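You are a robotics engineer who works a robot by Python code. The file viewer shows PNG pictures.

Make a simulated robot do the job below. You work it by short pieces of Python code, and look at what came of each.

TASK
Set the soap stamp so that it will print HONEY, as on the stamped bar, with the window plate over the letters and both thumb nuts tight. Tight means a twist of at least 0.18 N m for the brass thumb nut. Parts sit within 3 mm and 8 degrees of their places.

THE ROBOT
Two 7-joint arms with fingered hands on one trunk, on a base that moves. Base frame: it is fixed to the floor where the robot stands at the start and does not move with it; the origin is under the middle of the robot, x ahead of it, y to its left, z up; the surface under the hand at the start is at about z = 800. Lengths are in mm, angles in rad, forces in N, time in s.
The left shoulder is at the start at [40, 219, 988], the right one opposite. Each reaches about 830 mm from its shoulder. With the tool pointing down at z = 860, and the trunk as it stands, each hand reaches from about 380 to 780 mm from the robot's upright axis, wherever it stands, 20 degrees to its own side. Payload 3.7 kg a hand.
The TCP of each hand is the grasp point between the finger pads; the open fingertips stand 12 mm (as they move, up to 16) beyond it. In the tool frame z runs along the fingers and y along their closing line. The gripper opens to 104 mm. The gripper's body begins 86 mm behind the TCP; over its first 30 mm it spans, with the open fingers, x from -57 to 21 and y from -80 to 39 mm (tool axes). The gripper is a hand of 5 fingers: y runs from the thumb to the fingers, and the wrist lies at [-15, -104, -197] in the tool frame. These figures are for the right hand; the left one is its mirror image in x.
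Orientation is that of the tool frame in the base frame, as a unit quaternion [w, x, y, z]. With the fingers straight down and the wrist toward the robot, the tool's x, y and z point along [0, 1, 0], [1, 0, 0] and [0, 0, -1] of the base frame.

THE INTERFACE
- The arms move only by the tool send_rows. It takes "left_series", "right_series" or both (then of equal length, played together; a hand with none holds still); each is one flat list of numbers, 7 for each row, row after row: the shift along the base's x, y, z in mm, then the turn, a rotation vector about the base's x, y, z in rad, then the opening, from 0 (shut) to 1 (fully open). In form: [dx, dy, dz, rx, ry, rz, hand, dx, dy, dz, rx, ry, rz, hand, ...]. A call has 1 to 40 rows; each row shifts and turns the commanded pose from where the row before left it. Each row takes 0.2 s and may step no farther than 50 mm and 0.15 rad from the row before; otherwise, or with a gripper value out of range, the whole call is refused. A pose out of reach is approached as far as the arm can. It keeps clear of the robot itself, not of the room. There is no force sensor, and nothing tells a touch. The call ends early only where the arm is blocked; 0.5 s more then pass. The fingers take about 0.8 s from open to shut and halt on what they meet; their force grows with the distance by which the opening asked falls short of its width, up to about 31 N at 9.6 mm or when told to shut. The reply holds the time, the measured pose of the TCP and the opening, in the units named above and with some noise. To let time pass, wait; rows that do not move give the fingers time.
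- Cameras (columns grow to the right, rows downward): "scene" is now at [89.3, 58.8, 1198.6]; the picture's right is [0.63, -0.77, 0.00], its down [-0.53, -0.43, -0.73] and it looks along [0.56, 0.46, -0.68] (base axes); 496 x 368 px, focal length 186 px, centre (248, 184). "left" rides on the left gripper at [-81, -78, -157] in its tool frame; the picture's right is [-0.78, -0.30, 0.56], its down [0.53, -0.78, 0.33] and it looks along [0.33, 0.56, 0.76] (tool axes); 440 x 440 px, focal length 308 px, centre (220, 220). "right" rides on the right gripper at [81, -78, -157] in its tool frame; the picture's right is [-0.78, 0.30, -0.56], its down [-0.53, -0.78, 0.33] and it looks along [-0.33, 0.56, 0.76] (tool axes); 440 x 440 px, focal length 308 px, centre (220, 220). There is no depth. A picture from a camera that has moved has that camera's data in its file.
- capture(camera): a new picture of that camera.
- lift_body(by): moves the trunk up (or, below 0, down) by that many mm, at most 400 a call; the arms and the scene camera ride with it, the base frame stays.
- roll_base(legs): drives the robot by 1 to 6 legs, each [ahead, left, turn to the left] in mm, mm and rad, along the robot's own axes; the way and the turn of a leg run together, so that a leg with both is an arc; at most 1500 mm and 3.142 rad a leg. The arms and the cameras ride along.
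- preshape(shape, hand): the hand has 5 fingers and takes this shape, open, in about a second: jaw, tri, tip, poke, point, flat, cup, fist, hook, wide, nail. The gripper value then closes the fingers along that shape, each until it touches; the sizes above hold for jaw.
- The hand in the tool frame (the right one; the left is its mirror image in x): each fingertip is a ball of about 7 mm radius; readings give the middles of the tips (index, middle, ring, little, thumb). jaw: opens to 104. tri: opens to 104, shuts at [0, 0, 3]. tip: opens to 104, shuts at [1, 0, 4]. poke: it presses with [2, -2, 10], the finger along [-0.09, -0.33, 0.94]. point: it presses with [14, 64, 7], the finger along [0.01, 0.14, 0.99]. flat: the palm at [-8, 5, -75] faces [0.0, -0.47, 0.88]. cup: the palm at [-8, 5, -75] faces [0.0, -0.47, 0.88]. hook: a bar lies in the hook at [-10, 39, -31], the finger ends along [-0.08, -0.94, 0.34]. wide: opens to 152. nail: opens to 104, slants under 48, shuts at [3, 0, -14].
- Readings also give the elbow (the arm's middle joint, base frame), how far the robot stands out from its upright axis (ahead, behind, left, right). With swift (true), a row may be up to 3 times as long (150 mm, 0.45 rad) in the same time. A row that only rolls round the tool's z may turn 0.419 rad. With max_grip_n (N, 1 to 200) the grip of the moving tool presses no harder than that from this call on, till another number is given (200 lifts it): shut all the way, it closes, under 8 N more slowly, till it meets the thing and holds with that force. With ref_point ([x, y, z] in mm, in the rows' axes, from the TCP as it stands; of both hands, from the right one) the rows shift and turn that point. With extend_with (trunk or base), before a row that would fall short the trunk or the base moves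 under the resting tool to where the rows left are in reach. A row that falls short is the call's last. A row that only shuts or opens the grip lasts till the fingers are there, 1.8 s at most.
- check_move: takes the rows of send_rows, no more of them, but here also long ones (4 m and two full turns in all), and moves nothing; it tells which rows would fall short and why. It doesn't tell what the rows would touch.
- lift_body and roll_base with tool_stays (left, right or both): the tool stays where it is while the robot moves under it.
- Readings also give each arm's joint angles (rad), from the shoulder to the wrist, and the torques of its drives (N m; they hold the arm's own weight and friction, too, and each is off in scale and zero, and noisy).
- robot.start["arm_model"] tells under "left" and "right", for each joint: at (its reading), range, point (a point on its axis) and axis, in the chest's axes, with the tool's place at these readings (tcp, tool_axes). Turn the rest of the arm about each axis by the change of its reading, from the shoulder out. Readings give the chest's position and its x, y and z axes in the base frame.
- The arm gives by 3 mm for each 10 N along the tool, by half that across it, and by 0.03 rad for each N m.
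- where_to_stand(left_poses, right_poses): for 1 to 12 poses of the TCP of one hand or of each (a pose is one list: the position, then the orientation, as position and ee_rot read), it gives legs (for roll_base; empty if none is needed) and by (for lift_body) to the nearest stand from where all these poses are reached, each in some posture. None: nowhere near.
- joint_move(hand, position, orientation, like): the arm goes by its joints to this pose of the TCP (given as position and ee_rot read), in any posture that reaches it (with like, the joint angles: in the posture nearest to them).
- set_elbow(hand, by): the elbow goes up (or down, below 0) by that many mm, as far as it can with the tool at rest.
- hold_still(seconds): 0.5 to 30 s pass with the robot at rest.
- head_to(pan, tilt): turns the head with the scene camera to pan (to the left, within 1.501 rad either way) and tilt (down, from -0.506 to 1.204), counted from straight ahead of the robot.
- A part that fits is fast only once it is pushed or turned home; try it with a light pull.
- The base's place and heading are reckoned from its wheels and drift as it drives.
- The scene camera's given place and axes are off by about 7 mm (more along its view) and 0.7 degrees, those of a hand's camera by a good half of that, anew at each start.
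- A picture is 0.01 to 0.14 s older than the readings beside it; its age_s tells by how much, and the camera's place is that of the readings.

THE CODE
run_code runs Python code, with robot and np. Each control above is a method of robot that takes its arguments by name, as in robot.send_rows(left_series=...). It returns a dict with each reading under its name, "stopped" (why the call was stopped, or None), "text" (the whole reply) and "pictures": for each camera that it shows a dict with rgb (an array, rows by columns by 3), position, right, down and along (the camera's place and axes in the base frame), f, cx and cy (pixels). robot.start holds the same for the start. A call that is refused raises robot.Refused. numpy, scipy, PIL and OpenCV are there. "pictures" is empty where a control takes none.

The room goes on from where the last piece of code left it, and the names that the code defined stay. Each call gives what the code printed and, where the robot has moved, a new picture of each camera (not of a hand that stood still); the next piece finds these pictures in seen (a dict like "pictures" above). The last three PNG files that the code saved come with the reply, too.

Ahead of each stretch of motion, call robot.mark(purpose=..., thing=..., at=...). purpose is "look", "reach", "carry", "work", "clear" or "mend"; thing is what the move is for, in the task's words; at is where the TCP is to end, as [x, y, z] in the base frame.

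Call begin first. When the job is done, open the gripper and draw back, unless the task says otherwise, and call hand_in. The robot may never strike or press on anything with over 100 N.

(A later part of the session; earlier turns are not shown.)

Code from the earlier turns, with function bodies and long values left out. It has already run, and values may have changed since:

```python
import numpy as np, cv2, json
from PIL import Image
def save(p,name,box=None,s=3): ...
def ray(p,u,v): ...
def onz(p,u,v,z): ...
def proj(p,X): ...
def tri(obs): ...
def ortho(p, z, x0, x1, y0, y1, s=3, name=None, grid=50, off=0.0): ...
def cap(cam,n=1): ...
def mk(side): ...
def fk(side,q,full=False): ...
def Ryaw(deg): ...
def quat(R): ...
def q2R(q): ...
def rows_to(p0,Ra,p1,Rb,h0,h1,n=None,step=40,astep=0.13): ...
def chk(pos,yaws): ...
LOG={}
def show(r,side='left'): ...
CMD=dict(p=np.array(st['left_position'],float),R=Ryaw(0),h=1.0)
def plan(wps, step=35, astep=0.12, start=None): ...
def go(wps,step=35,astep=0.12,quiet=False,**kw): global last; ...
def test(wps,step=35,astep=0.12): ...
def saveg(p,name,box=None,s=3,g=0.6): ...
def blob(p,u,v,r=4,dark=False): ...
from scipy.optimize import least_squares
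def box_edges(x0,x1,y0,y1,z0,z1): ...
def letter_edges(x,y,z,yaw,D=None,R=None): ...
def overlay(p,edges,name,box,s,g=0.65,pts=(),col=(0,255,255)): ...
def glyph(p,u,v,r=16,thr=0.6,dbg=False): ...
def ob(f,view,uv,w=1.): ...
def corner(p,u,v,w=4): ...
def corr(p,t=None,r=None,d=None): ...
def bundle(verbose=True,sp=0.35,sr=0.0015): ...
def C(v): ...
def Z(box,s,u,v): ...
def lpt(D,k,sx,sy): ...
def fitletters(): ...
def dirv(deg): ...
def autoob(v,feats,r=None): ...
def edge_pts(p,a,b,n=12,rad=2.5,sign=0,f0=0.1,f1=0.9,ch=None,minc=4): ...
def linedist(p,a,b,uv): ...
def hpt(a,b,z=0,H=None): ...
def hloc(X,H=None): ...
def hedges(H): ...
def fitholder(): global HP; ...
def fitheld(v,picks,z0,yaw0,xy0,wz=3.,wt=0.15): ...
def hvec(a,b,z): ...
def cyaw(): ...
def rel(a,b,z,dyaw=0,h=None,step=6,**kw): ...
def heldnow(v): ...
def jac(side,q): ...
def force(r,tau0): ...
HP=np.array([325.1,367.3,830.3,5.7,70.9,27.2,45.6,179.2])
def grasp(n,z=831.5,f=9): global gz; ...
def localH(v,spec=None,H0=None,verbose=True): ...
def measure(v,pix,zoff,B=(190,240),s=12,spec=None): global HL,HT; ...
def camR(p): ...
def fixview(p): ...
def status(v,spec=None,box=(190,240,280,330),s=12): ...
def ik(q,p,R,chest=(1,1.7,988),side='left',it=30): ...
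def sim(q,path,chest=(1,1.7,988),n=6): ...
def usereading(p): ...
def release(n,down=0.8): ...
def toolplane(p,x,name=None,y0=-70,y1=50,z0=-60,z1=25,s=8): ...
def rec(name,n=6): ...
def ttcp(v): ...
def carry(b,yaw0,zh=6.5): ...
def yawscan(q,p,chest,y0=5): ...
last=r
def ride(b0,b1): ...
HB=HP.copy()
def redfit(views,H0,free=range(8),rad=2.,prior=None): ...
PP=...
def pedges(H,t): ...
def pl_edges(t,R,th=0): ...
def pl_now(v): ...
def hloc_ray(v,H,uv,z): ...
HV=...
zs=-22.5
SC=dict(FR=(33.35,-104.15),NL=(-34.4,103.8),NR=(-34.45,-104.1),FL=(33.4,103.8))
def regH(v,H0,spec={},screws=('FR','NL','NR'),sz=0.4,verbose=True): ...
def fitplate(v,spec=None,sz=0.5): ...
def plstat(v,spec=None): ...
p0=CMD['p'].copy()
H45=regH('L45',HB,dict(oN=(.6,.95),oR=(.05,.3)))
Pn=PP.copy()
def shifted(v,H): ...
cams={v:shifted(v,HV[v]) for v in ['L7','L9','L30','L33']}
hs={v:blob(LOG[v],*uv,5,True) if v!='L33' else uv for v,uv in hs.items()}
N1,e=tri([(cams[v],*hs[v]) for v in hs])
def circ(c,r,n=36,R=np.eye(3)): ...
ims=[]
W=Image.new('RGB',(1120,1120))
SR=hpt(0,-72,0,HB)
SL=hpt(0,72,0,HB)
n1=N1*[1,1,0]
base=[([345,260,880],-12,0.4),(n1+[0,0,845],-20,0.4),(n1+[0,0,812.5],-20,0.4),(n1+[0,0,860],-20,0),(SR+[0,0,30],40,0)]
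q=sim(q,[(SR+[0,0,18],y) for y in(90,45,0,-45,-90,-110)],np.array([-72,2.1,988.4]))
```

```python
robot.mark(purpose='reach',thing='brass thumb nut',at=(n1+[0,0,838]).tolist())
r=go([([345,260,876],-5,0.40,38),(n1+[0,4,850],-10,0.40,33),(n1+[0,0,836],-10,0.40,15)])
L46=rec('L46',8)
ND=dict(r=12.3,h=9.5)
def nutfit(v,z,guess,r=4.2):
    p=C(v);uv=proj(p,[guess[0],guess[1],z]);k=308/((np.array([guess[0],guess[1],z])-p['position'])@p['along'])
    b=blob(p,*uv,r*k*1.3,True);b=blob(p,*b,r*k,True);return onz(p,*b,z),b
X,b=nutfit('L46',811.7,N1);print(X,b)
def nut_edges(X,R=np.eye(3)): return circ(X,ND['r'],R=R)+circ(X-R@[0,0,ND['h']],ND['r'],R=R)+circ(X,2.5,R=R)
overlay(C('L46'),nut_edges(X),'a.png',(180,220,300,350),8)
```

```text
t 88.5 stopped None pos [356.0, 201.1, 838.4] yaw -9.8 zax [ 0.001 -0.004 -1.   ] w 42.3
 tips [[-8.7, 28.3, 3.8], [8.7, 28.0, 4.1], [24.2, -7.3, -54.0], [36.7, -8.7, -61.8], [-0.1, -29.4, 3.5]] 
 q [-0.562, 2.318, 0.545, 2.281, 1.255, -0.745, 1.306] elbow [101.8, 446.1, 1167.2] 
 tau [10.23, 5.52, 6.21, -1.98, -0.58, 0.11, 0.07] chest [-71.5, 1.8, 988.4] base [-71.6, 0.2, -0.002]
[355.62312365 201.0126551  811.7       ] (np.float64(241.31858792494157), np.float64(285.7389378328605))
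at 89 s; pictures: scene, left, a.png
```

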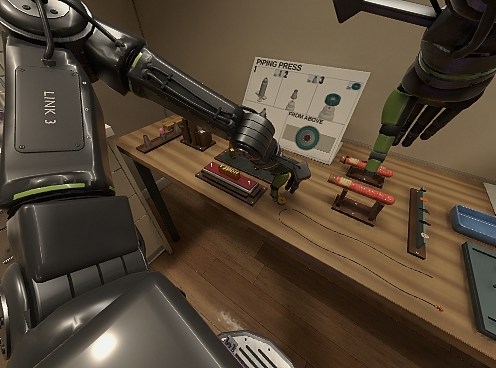

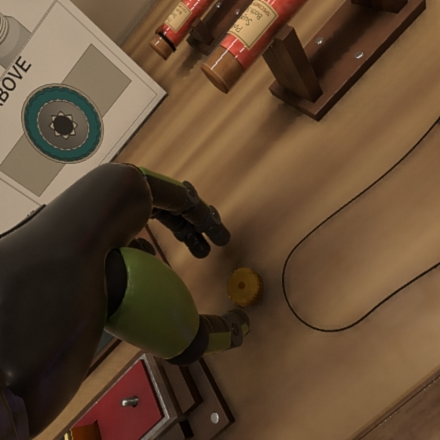

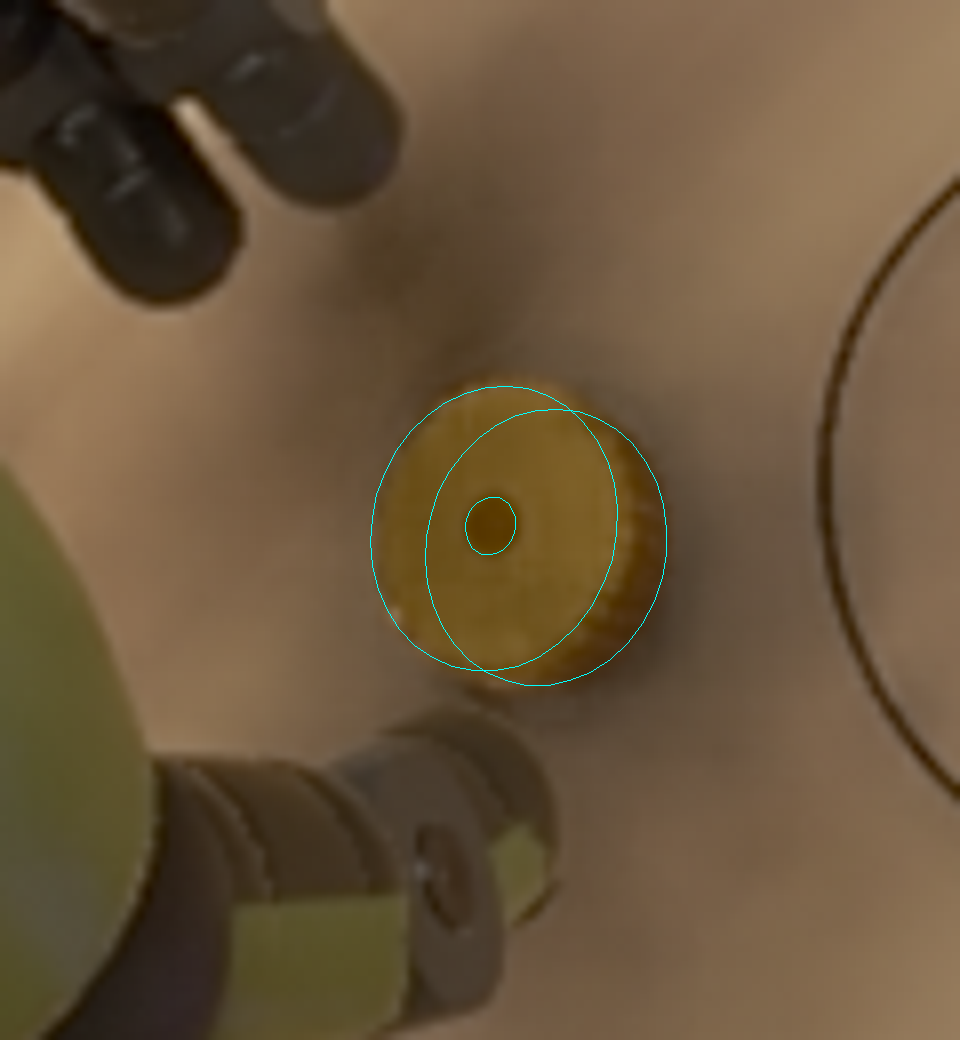

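```python
ND['r']=12.8
off=L46['tcp']-CMD['p'];print(off)
g=np.array([X[0],X[1],812.3])-off*[1,1,.7]-dirv(-10)*0.5
robot.mark(purpose='reach',thing='brass thumb nut',at=g.tolist())
tau0=np.array(last['left_joint torques'])
r=go([(g+[0,0,8],None,None,16),(g,None,None,4)]);print(force(r,tau0))
r=go([(None,None,0.0)],max_grip_n=8);print(force(r,tau0))
L47=rec('L47',6)
X2,b=nutfit('L47',811.7,X);print(X2,b,L47['R'].T@(X2-L47['tcp']))
robot.mark(purpose='carry',thing='brass thumb nut',at=(SR+[0,0,25]).tolist())
r=go([(g+[0,0,8],None,0,4)])
L48=rec('L48',6)
overlay(C('L47'),nut_edges(X2),'a.png',(180,220,280,340),8);saveg(L48,'b.png',(180,220,280,340),8)
```

```text
[-0.32377713  0.88415522  2.4       ]
t 89.7 stopped None pos [357.0, 200.1, 813.3] yaw -9.8 zax [ 0.001 -0.004 -1.   ] w 42.3
 tips [[-8.7, 28.3, 3.8], [8.7, 28.0, 4.1], [24.2, -7.3, -54.0], [36.7, -8.7, -61.8], [-0.1, -29.4, 3.5]] 
 q [-0.648, 2.318, 0.543, 2.292, 1.117, -0.742, 1.403] elbow [115.4, 443.3, 1154.7] 
 tau [9.87, 4.92, 5.68, -1.7, -0.58, 0.12, 0.04] chest [-70.3, 1.3, 988.8] base [-71.7, 0.2, -0.002]
[-1.   1.  -0.4]
t 91.4 stopped None pos [357.0, 200.1, 813.4] yaw -9.8 zax [-0.    -0.006 -1.   ] w 17.7
 tips [[-8.1, 16.2, 4.6], [8.8, 15.2, 4.9], [24.8, -7.4, -58.9], [35.7, -8.6, -66.0], [0.7, -19.6, 3.1]] 
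 q [-0.648, 2.318, 0.543, 2.292, 1.117, -0.742, 1.405] elbow [115.4, 443.3, 1154.7] 
 tau [10.54, 5.8, 5.77, -1.62, -0.36, 0.13, -0.04] chest [-70.4, 1.3, 988.9] base [-71.7, 0.2, -0.002]
[-1.9  1.1  1.2]
[357.63684123 200.98921307 811.7       ] (np.float64(220.05803869246165), np.float64(278.36591060707144)) [0.99385236 0.47241742 1.6956845 ]
t 92.3 stopped None pos [355.3, 199.1, 820.7] yaw -9.8 zax [ 0.001 -0.004 -1.   ] w 17.4
 tips [[-8.5, 14.6, 5.3], [8.8, 15.2, 4.9], [24.3, -5.8, -64.2], [36.0, -7.5, -68.2], [0.7, -19.6, 3.1]] 
 q [-0.621, 2.318, 0.541, 2.292, 1.154, -0.742, 1.381] elbow [111.2, 446.5, 1159.6] 
 tau [10.88, 5.55, 5.83, -2.03, -0.52, 0.27, -0.01] chest [-70.3, 1.3, 988.8] base [-71.7, 0.2, -0.002]
at 92 s; pictures: scene, left, a.png, b.png
```

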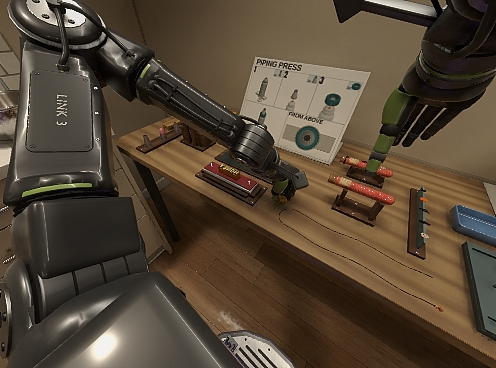

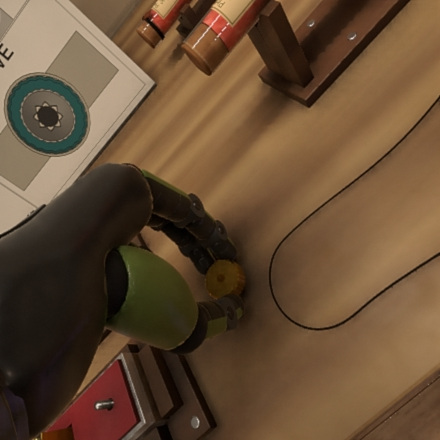

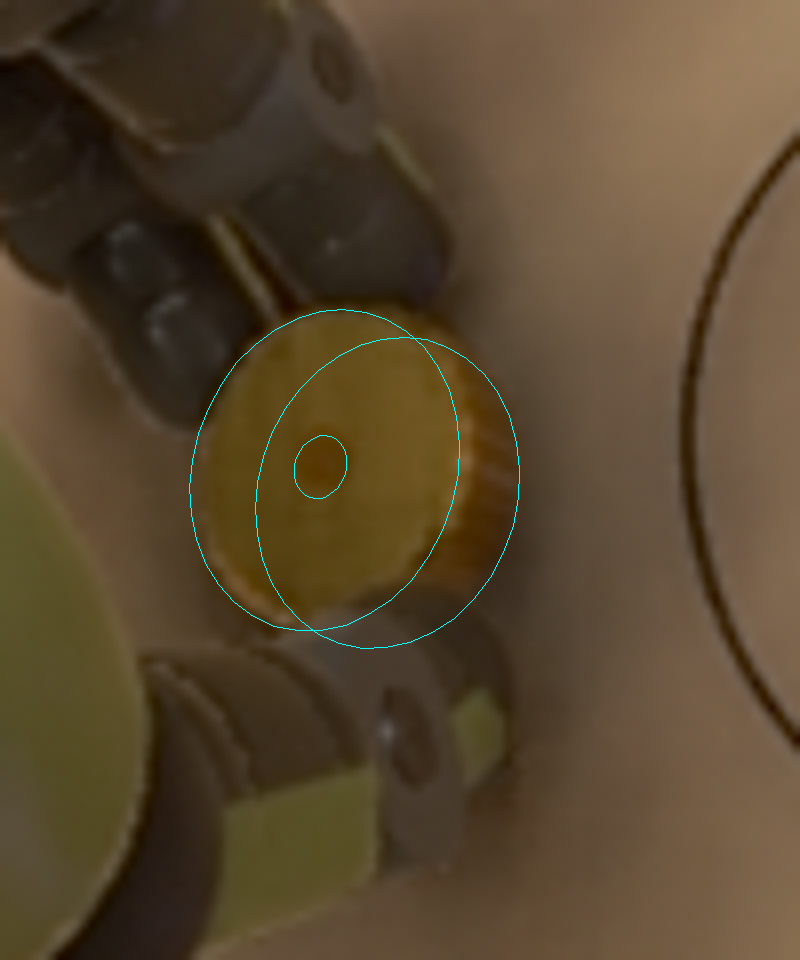

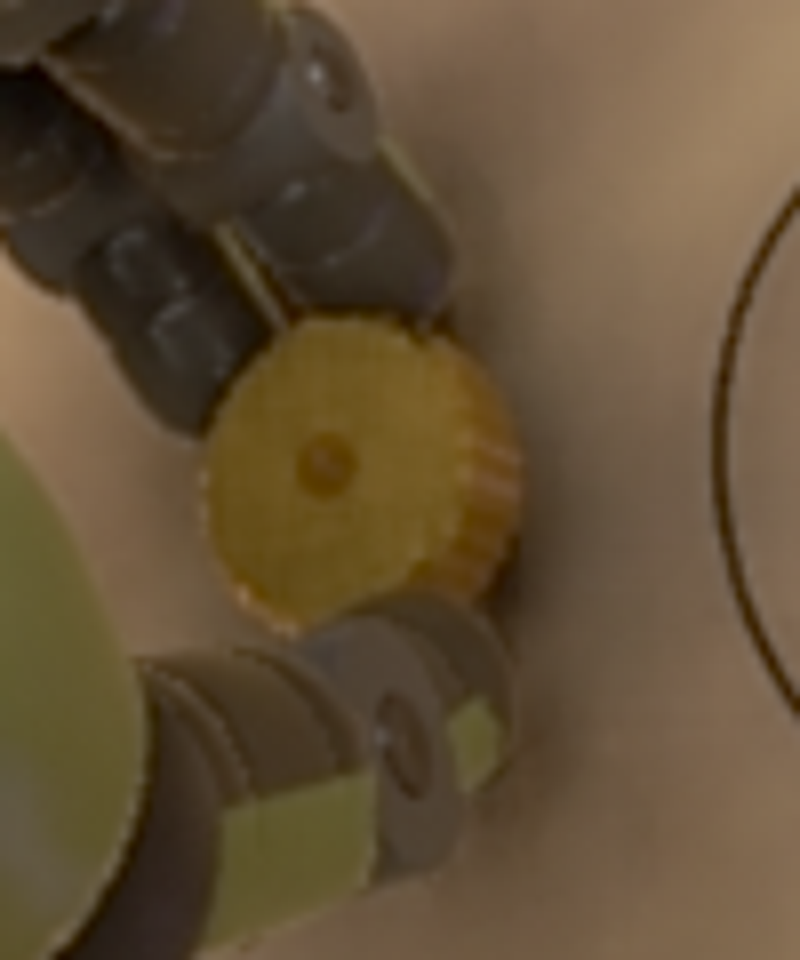

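```python
g=CMD['p'].copy()
tgt=SR+[0,0,29]-Ryaw(55)@[0.7,0.2,0]-[0.8,0,1]
r=go([(g+[0,2,30],-4,0,22),(g+[-8,30,50],15,0,20),(tgt+[1,-6,10],50,0,16),(tgt,55,0,6)],astep=0.12)
L49=rec('L49',10)
saveg(L49,'a.png',None,2.5,.7);saveg(L49,'b.png',(180,220,280,340),8)
```

```text
t 95.4 stopped None pos [331.8, 297.7, 857.2] yaw 55.4 zax [-0.001  0.003 -1.   ] w 17.4
 tips [[-8.5, 14.6, 5.3], [8.8, 15.2, 4.9], [25.0, -3.7, -65.2], [37.1, -6.4, -70.0], [-1.0, -18.5, 3.9]] 
 q [-0.553, 2.351, 0.627, 2.25, 1.466, -1.447, 2.157] elbow [104.8, 437.5, 1174.4] 
 tau [10.23, 6.32, 5.63, -2.28, -0.59, -0.48, 0.0] chest [-71.5, 1.3, 985.6] base [-71.7, 0.2, -0.002]
at 95 s; pictures: scene, left, a.png, b.png
```

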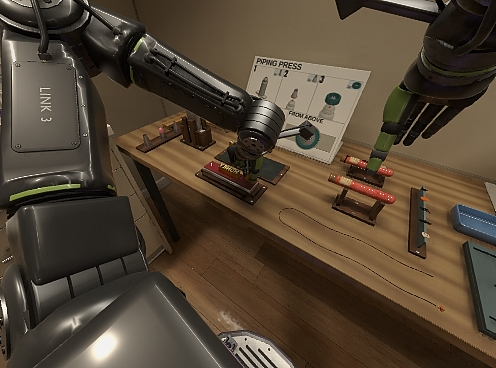

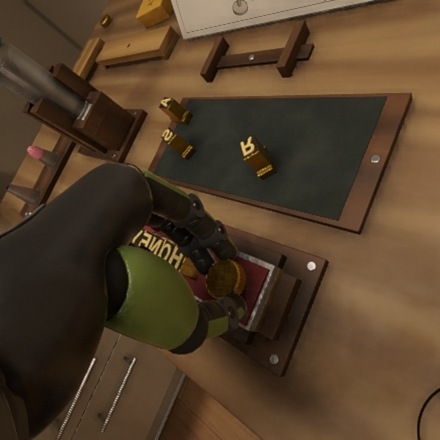

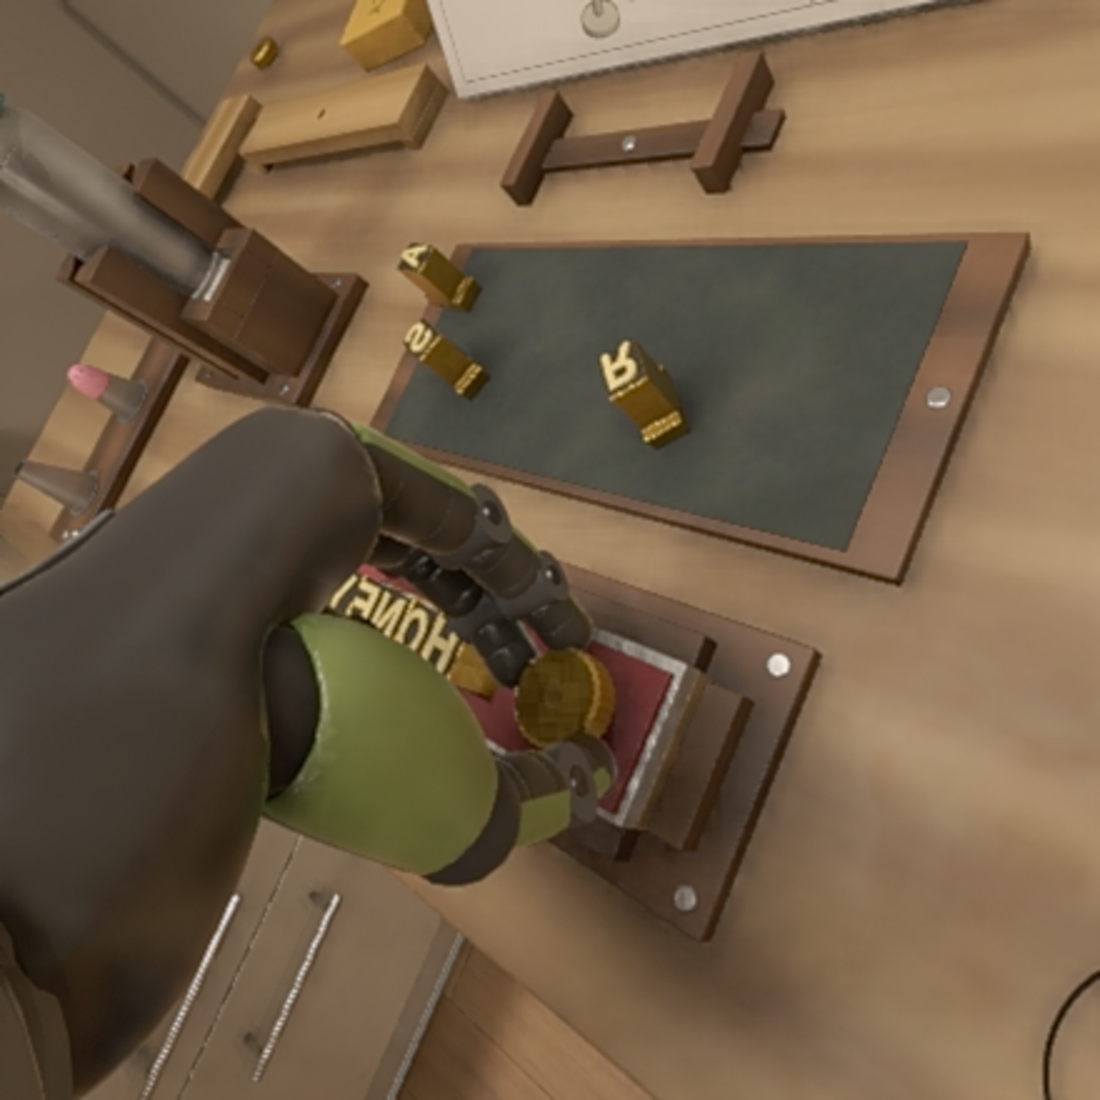

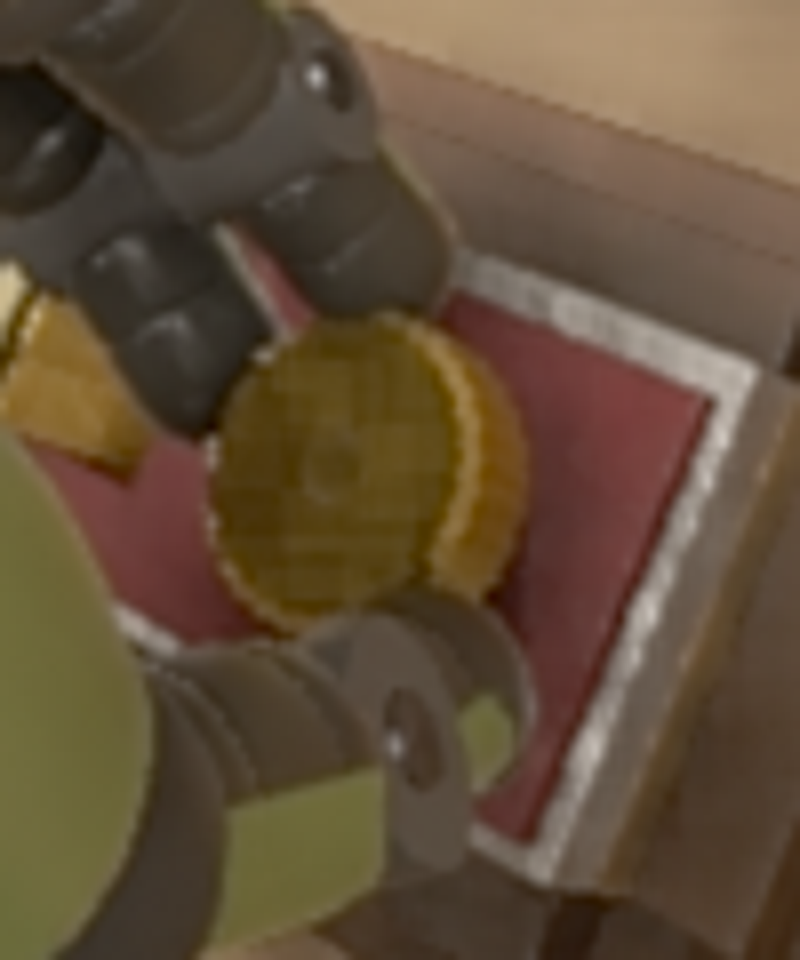

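```python
def toolpt(v,uv,zt):
    p=C(v);o,d=ray(p,*uv);q=LOG[v];o=q['R'].T@(o-q['tcp']);d=q['R'].T@d
    return o+d*(zt-o[2])/d[2]
def nutstat(v,uv,zt,b=-72,spec=dict(oF=(.88,.98),oR=(.1,.9)),screws=('FR','NR'),box=(180,220,330,380),s=6.5):
    H=regH(v,HB,spec,screws);p=LOG[v];Xt=toolpt(v,uv,zt);X=p['tcp']+p['R']@Xt
    e=hloc(X,H)-[0,b,0];print('nut top in tool',Xt.round(2),'vs stud axis (a,b,z)',e.round(2),'tcp vs stud',(hloc(p['tcp'],H)-[0,b,0]).round(2))
    overlay(C(v),nut_edges(X)+list(hedges(H).values())+circ(hpt(0,b,13.5,H),2.5),'a.png',box,s)
    return H,e
for v,uv in [('L47',(180+320/8,220+467/8)),('L48',(180+326/8,220+465/8))]: print(toolpt(v,uv,1.7))
H,e=nutstat('L49',(180+331/8,220+468/8),2.0)
```

```text
[1.03756782 0.48994566 1.7       ]
[0.47245018 0.37064813 1.7       ]
L49 holder [322.78 368.71 830.25   6.05] screw res [0.11 0.04 0.09 0.01] edges [-0.2 -0.2 -0.1  0.1  0.1  0.1  0.2  0.1  0.1  0.1  0.2 -0.1]
nut top in tool [0.29 0.07 2.  ] vs stud axis (a,b,z) [ 1.31  0.68 24.95] tcp vs stud [ 1.49  0.43 26.95]
at 95 s; pictures: a.png
```

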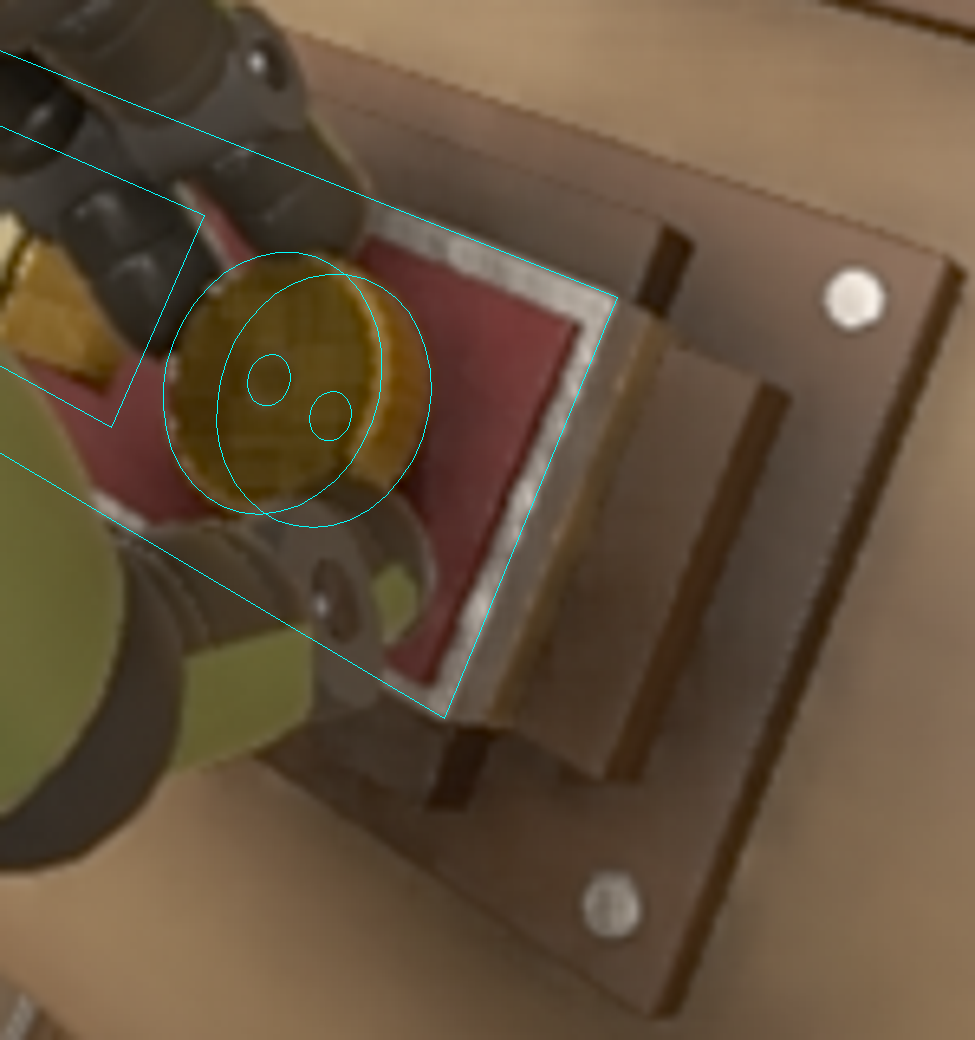

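```python
tau0=np.array(last['left_joint torques']);p0=CMD['p'].copy()
r=go([(p0+hvec(-1.2,-0.6,-0.8),None,0,2)],quiet=True);print(force(r,tau0))
L50=rec('L50',10);H,e=nutstat('L50',(180+331/8,220+468/8),2.0);saveg(L50,'b.png',(180,220,280,340),8)
```

```text
[ 0.5 -0.5 -1.6]
L50 holder [321.58 368.84 830.46   5.81] screw res [ 0.15  0.2   0.18 -0.28] edges [-0.5 -0.2  0.  -0.  -0.   0.1  0.3  0.   0.   0.2  0.3 -0.1]
nut top in tool [0.29 0.07 2.  ] vs stud axis (a,b,z) [-0.07 -0.98 25.64] tcp vs stud [ 0.1  -1.23 27.64]
at 96 s; pictures: scene, a.png, b.png
```

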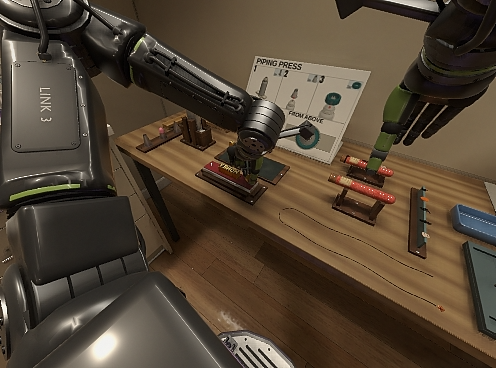

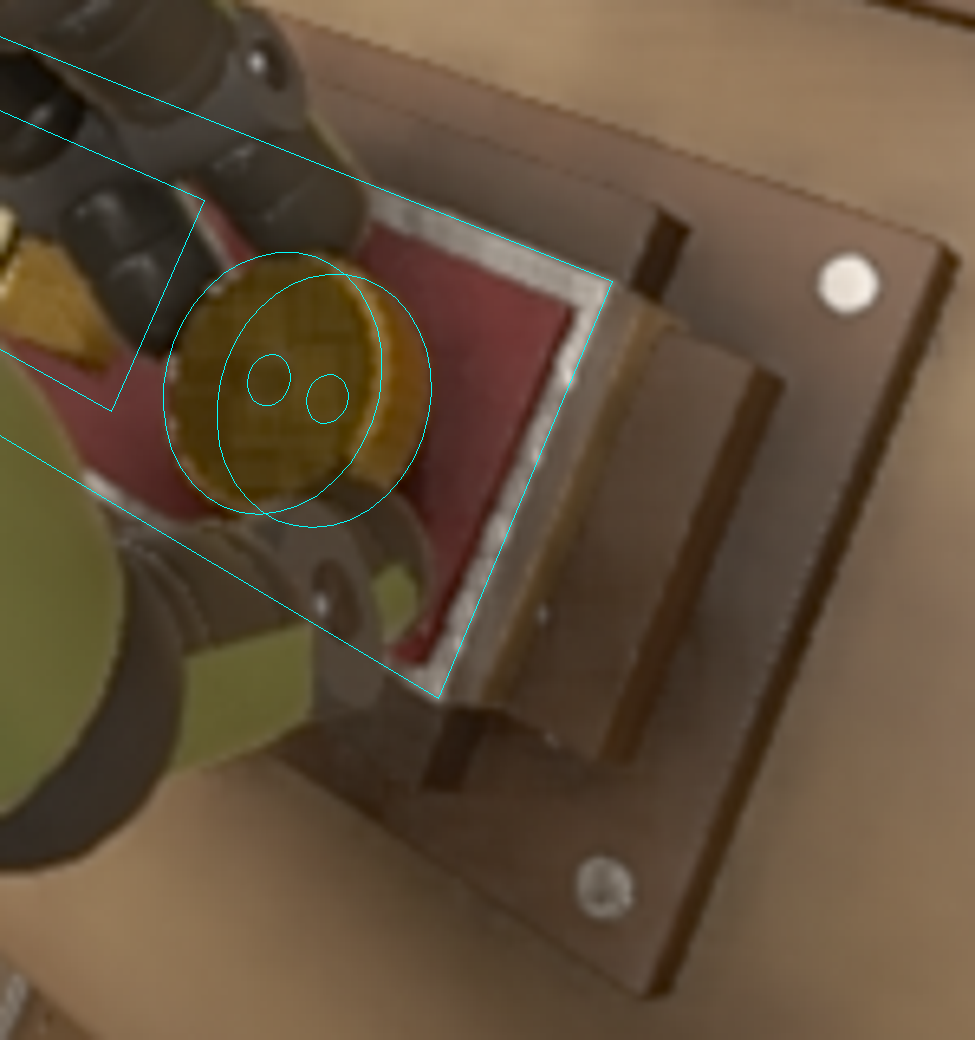

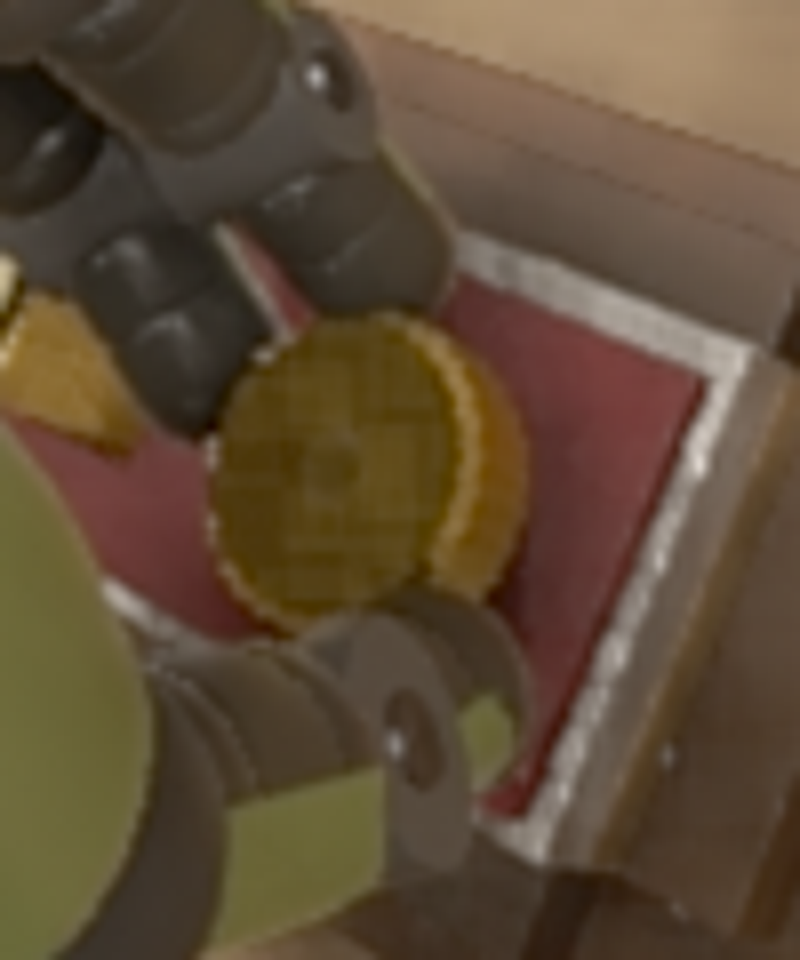

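```python
tau0=np.array(last['left_joint torques']);p0=CMD['p'].copy()
r=go([(p0+hvec(0.1,0.45,-1.0),None,0,2),(p0+hvec(0.1,0.45,-4.0),None,0,1.0)]);print(force(r,tau0),CMD['p'])
L51=rec('L51',10);H,e=nutstat('L51',(180+331/8,220+468/8),2.0);saveg(L51,'b.png',(180,220,280,340),8)
```

```text
t 97.1 stopped None pos [330.8, 297.1, 855.2] yaw 55.3 zax [ 0.001  0.002 -1.   ] w 17.3
 tips [[-9.7, 14.6, 3.9], [8.5, 14.2, 3.5], [25.0, -3.7, -65.2], [37.1, -6.4, -70.0], [0.5, -18.5, 2.9]] 
 q [-0.56, 2.353, 0.621, 2.257, 1.456, -1.44, 2.169] elbow [105.7, 435.2, 1174.5] 
 tau [8.83, 5.22, 3.92, -1.62, -0.35, -0.3, -0.06] chest [-71.9, 0.8, 985.7] base [-71.7, 0.2, -0.002]
[-0.6  2.5 -3. ] [329.29397705 296.6326088  853.5       ]
L51 holder [323.18 369.8  830.45   5.68] screw res [ 0.22  0.2   0.2  -0.29] edges [-0.2 -0.3 -0.1 -0.1 -0.2  0.3  0.1  0.2 -0.   0.2  0.1  0.1]
nut top in tool [0.29 0.07 2.  ] vs stud axis (a,b,z) [ 0.21 -0.85 22.75] tcp vs stud [ 0.38 -1.1  24.75]
at 97 s; pictures: scene, a.png, b.png
```

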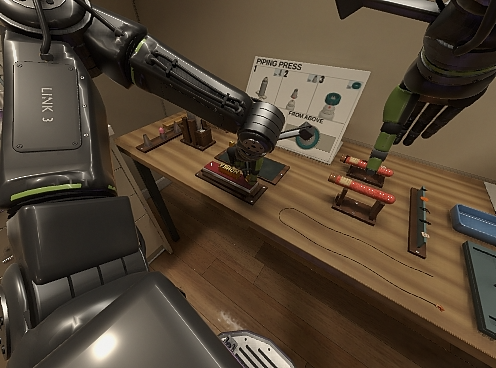

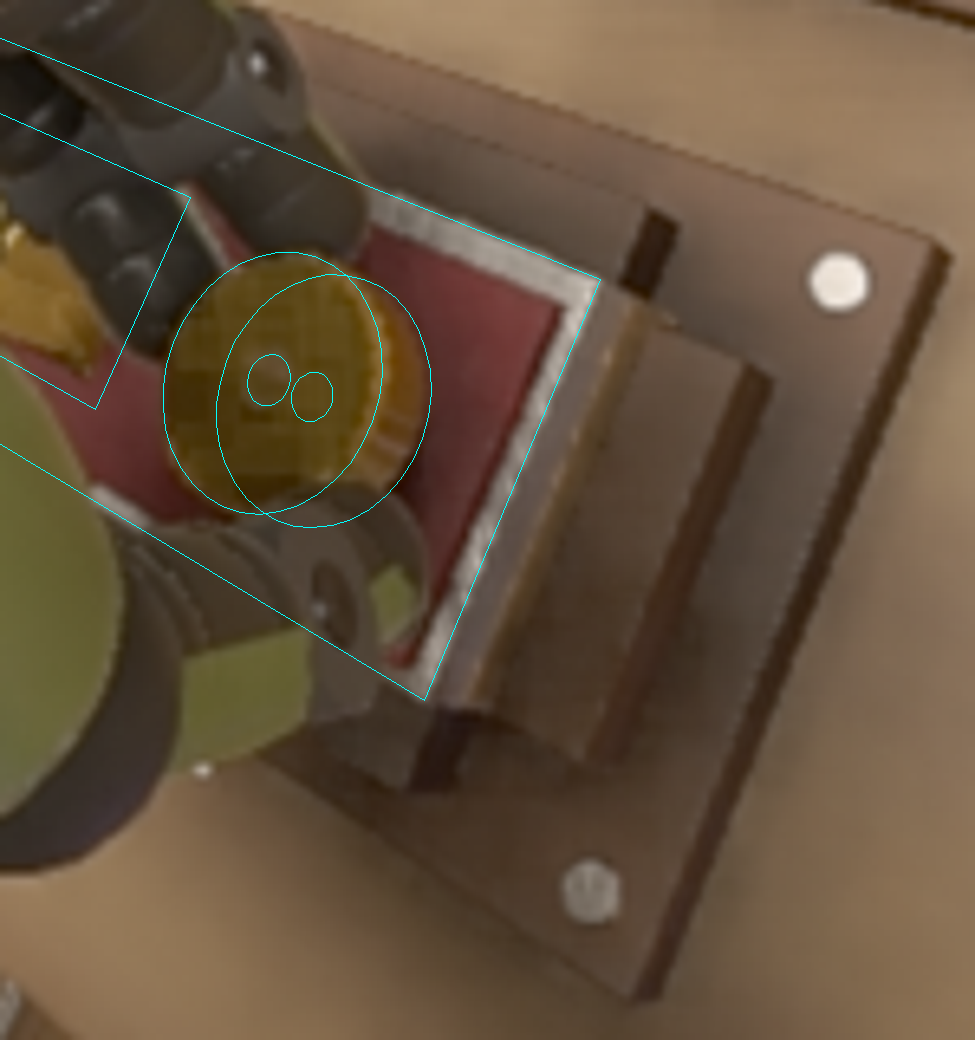

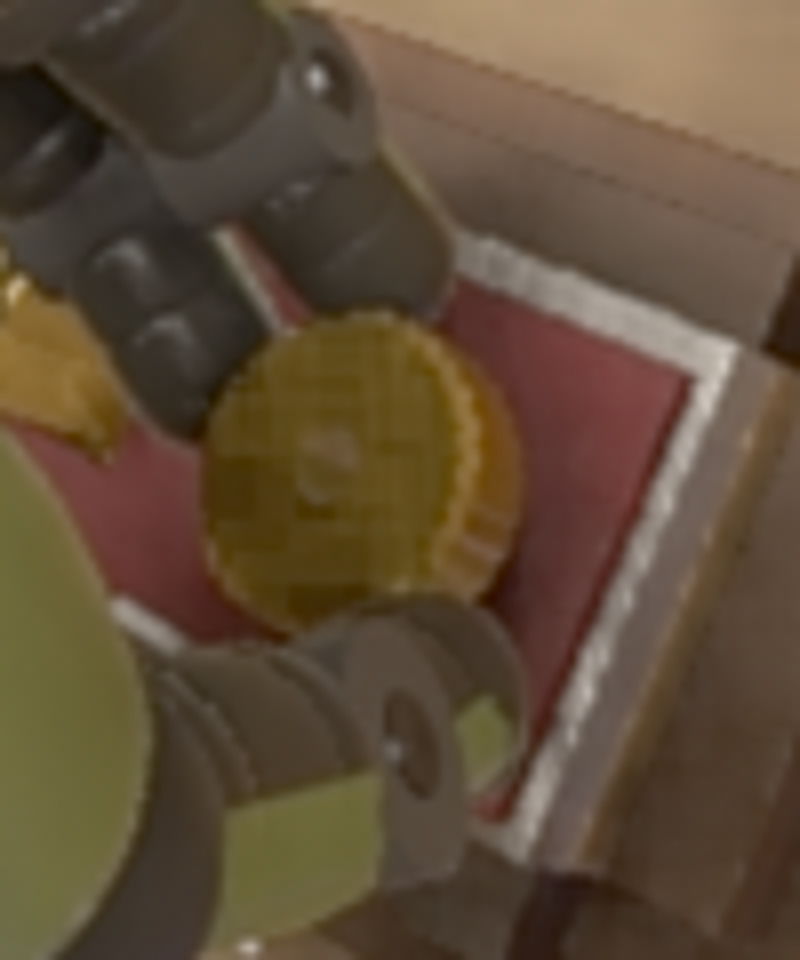

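```python
robot.mark(purpose='work',thing='brass thumb nut',at=(SR+[0,0,24]).tolist())
r=go([(CMD['p']+[0,0,-0.3],-5,0)],astep=0.14)
L52=rec('L52',10);H,e=nutstat('L52',(180+327/8,220+466/8),1.7,spec=dict(oN=(.85,.98),oR=(.1,.9)),box=(170,200,330,360),s=6.5);saveg(L52,'b.png',(180,220,280,340),8)
```

```text
t 99.2 stopped None pos [330.3, 297.1, 854.1] yaw -4.8 zax [ 0.003 -0.006 -1.   ] w 17.6
 tips [[-9.7, 14.6, 3.9], [9.4, 14.3, 3.1], [24.3, -4.2, -65.9], [36.7, -5.3, -70.3], [0.9, -18.5, 3.0]] 
 q [-0.312, 1.855, 0.449, 2.307, 1.354, -1.03, 0.913] elbow [17.1, 522.0, 1073.8] 
 tau [6.74, 11.96, 7.83, -1.26, -0.56, 0.52, 0.12] chest [-71.6, 1.8, 985.9] base [-71.7, 0.2, -0.002]
L52 holder [328.05 370.51 830.17   3.57] screw res [-0.47 -1.01 -3.64  0.14] edges [ 0.4  0.1  0.  -0.2 -0.5 -0.7 -1.   0.2 -0.3]
nut top in tool [0.42 0.25 1.7 ] vs stud axis (a,b,z) [-2.01 -1.04 22.23] tcp vs stud [-2.32 -1.41 23.93]
at 99 s; pictures: scene, left, a.png, b.png
```

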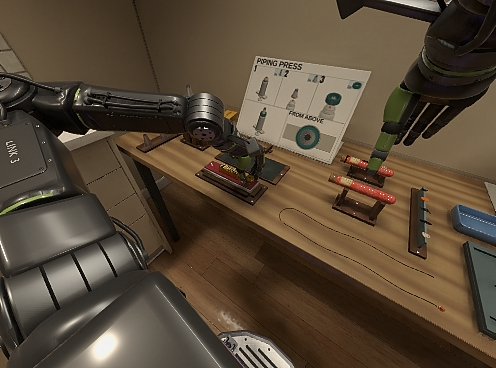

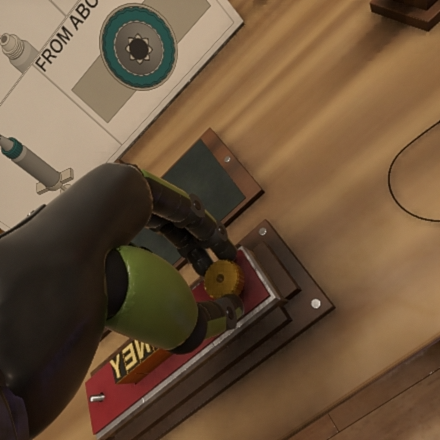

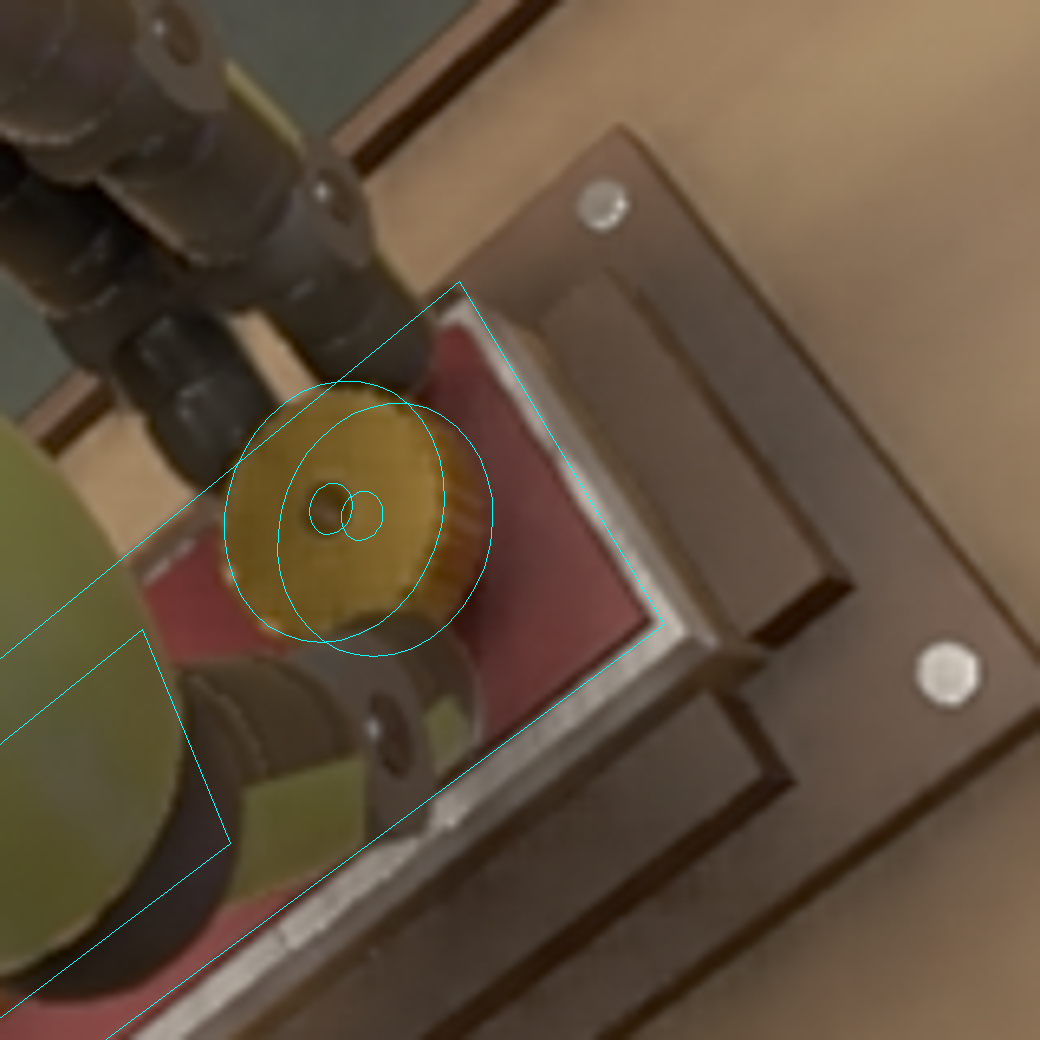

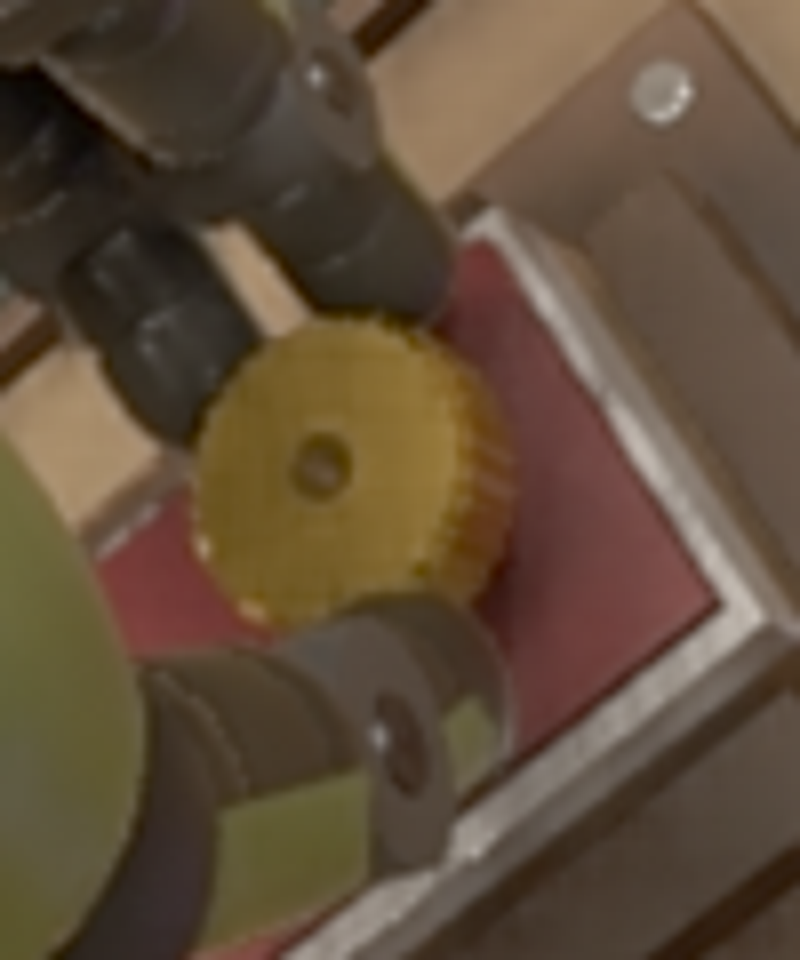

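```python
def regH(v,H0,spec={},screws=('FR','NL','NR'),sz=0.4,verbose=True):
    p=C(v);H=H0.copy();so={}
    for k in screws:
        X=hpt(*SC[k],zs,H);uv=proj(p,X);kk=308/((X-p['position'])@p['along'])
        if 8<uv[0]<432 and 8<uv[1]<432:
            b=blob(p,*uv,7.5*kk);b=blob(p,*b,5.5*kk);so[k]=np.array(b)
    for rad in (0,2,1.5):
        Ed=hedges(H);data=[(k[:2],uv) for k,(f0,f1) in spec.items() for uv in edge_pts(p,*Ed[k[:2]],n=6,rad=rad,f0=f0,f1=f1,ch=[0,0,1])] if rad else []
        def res(x):
            H2=H.copy();H2[:4]=x;Ed=hedges(H2)
            return np.array([linedist(p,*Ed[k],uv)/.6 for k,uv in data]+[(x[2]-H0[2])/sz,(x[3]-H0[3])/0.25]+[e/.3 for k in so for e in proj(p,hpt(*SC[k],zs,H2))-so[k]])
        s=least_squares(res,H[:4],loss='soft_l1',f_scale=2);H[:4]=s.x
    if verbose: print(v,'holder',H[:4].round(2),'screw res',(res(H[:4])[len(data)+2:]*.3).round(2),'edges',np.round(res(H[:4])[:len(data)]*.6,1))
    return H
H,e=nutstat('L52',(180+322/8,220+466/8),1.5,spec=dict(oN=(.1,.98),oR=(.1,.9)),box=(170,200,330,360),s=6.5)
```

```text
L52 holder [322.68 369.24 830.48   5.81] screw res [-0.23  0.48 -0.01 -0.02] edges [ 0.1  0.1  0.4  0.3 -1.4  0.5 -0.2 -0.2 -0.1 -0.5 -0.1 -0.2]
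nut top in tool [0.74 0.38 1.5 ] vs stud axis (a,b,z) [ 0.78  0.1  22.12] tcp vs stud [ 0.28 -0.54 23.62]
at 99 s; pictures: a.png
```

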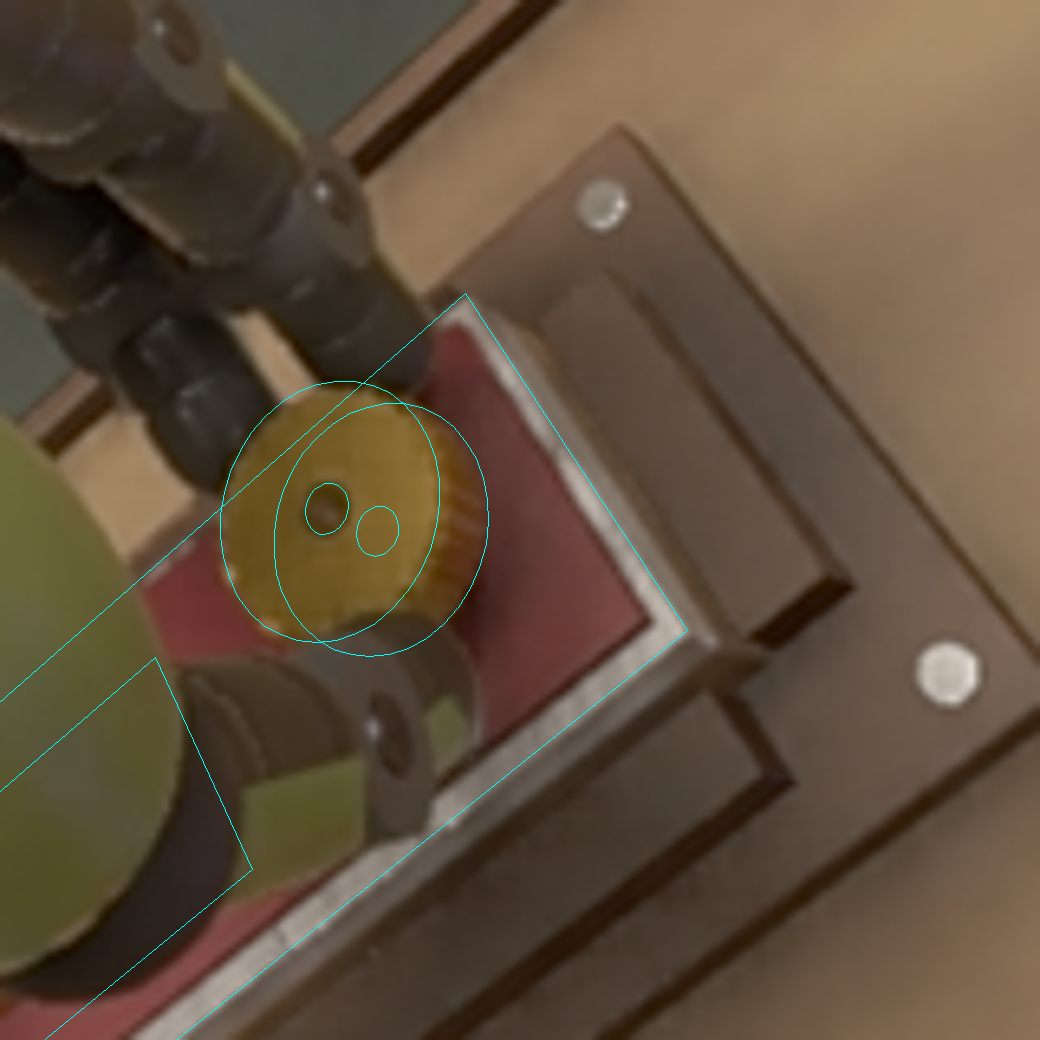

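```python
r=go([(CMD['p']+[0,0,-0.2],-60,0),(CMD['p']+[0,0,-0.5],-115,0)],astep=0.145)
L53=rec('L53',10);tau0=np.array(r['left_joint torques'])
H,e=nutstat('L53',(180+322/8,220+466/8),1.5,spec=dict(oN=(.6,.98),oR=(.05,.3)),box=(170,170,350,380),s=5);saveg(L53,'b.png',(180,220,280,340),8)
r=go([(CMD['p']+[0,0,2.5],None,0,1.3)]);print(force(r,tau0))
L54=rec('L54',10);saveg(L54,'c.png',(180,220,280,340),8)
```

```text
t 102.4 stopped None pos [331.5, 295.6, 854.0] yaw -115.1 zax [ 0.001 -0.006 -1.   ] w 17.7
 tips [[-9.7, 14.6, 3.9], [9.5, 14.4, 4.3], [24.3, -4.2, -65.9], [36.7, -5.3, -70.3], [0.0, -18.0, 3.2]] 
 q [-0.866, 2.121, 0.787, 1.597, 2.571, -1.459, -1.689] elbow [113.1, 479.6, 1094.5] 
 tau [12.08, 7.54, 7.49, -1.59, 0.74, 0.03, -0.05] chest [-71.1, 1.5, 986.5] base [-71.7, 0.2, -0.002]
L53 holder [326.57 364.6  829.97   3.11] screw res [ 0.08  2.83 -0.27 -3.77] edges [ 0.  -0.4  0.1  0.1  1.4 -1. ]
nut top in tool [0.74 0.38 1.5 ] vs stud axis (a,b,z) [ 1.65  2.14 22.53] tcp vs stud [ 1.18  2.84 24.03]
t 103.0 stopped None pos [329.2, 297.8, 856.5] yaw -114.8 zax [ 0.003 -0.005 -1.   ] w 17.7
 tips [[-9.7, 14.6, 3.9], [9.5, 14.4, 4.3], [24.3, -4.2, -65.9], [36.7, -5.3, -70.3], [1.7, -19.2, 2.8]] 
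 q [-0.86, 2.121, 0.789, 1.595, 2.571, -1.464, -1.684] elbow [109.9, 483.2, 1094.3] 
 tau [12.16, 7.65, 7.35, -1.99, 0.84, -0.19, 0.07] chest [-71.4, 1.6, 986.5] base [-71.7, 0.2, -0.002]
[0.  0.7 0.4]
at 103 s; pictures: scene, left, a.png, b.png, c.png
```

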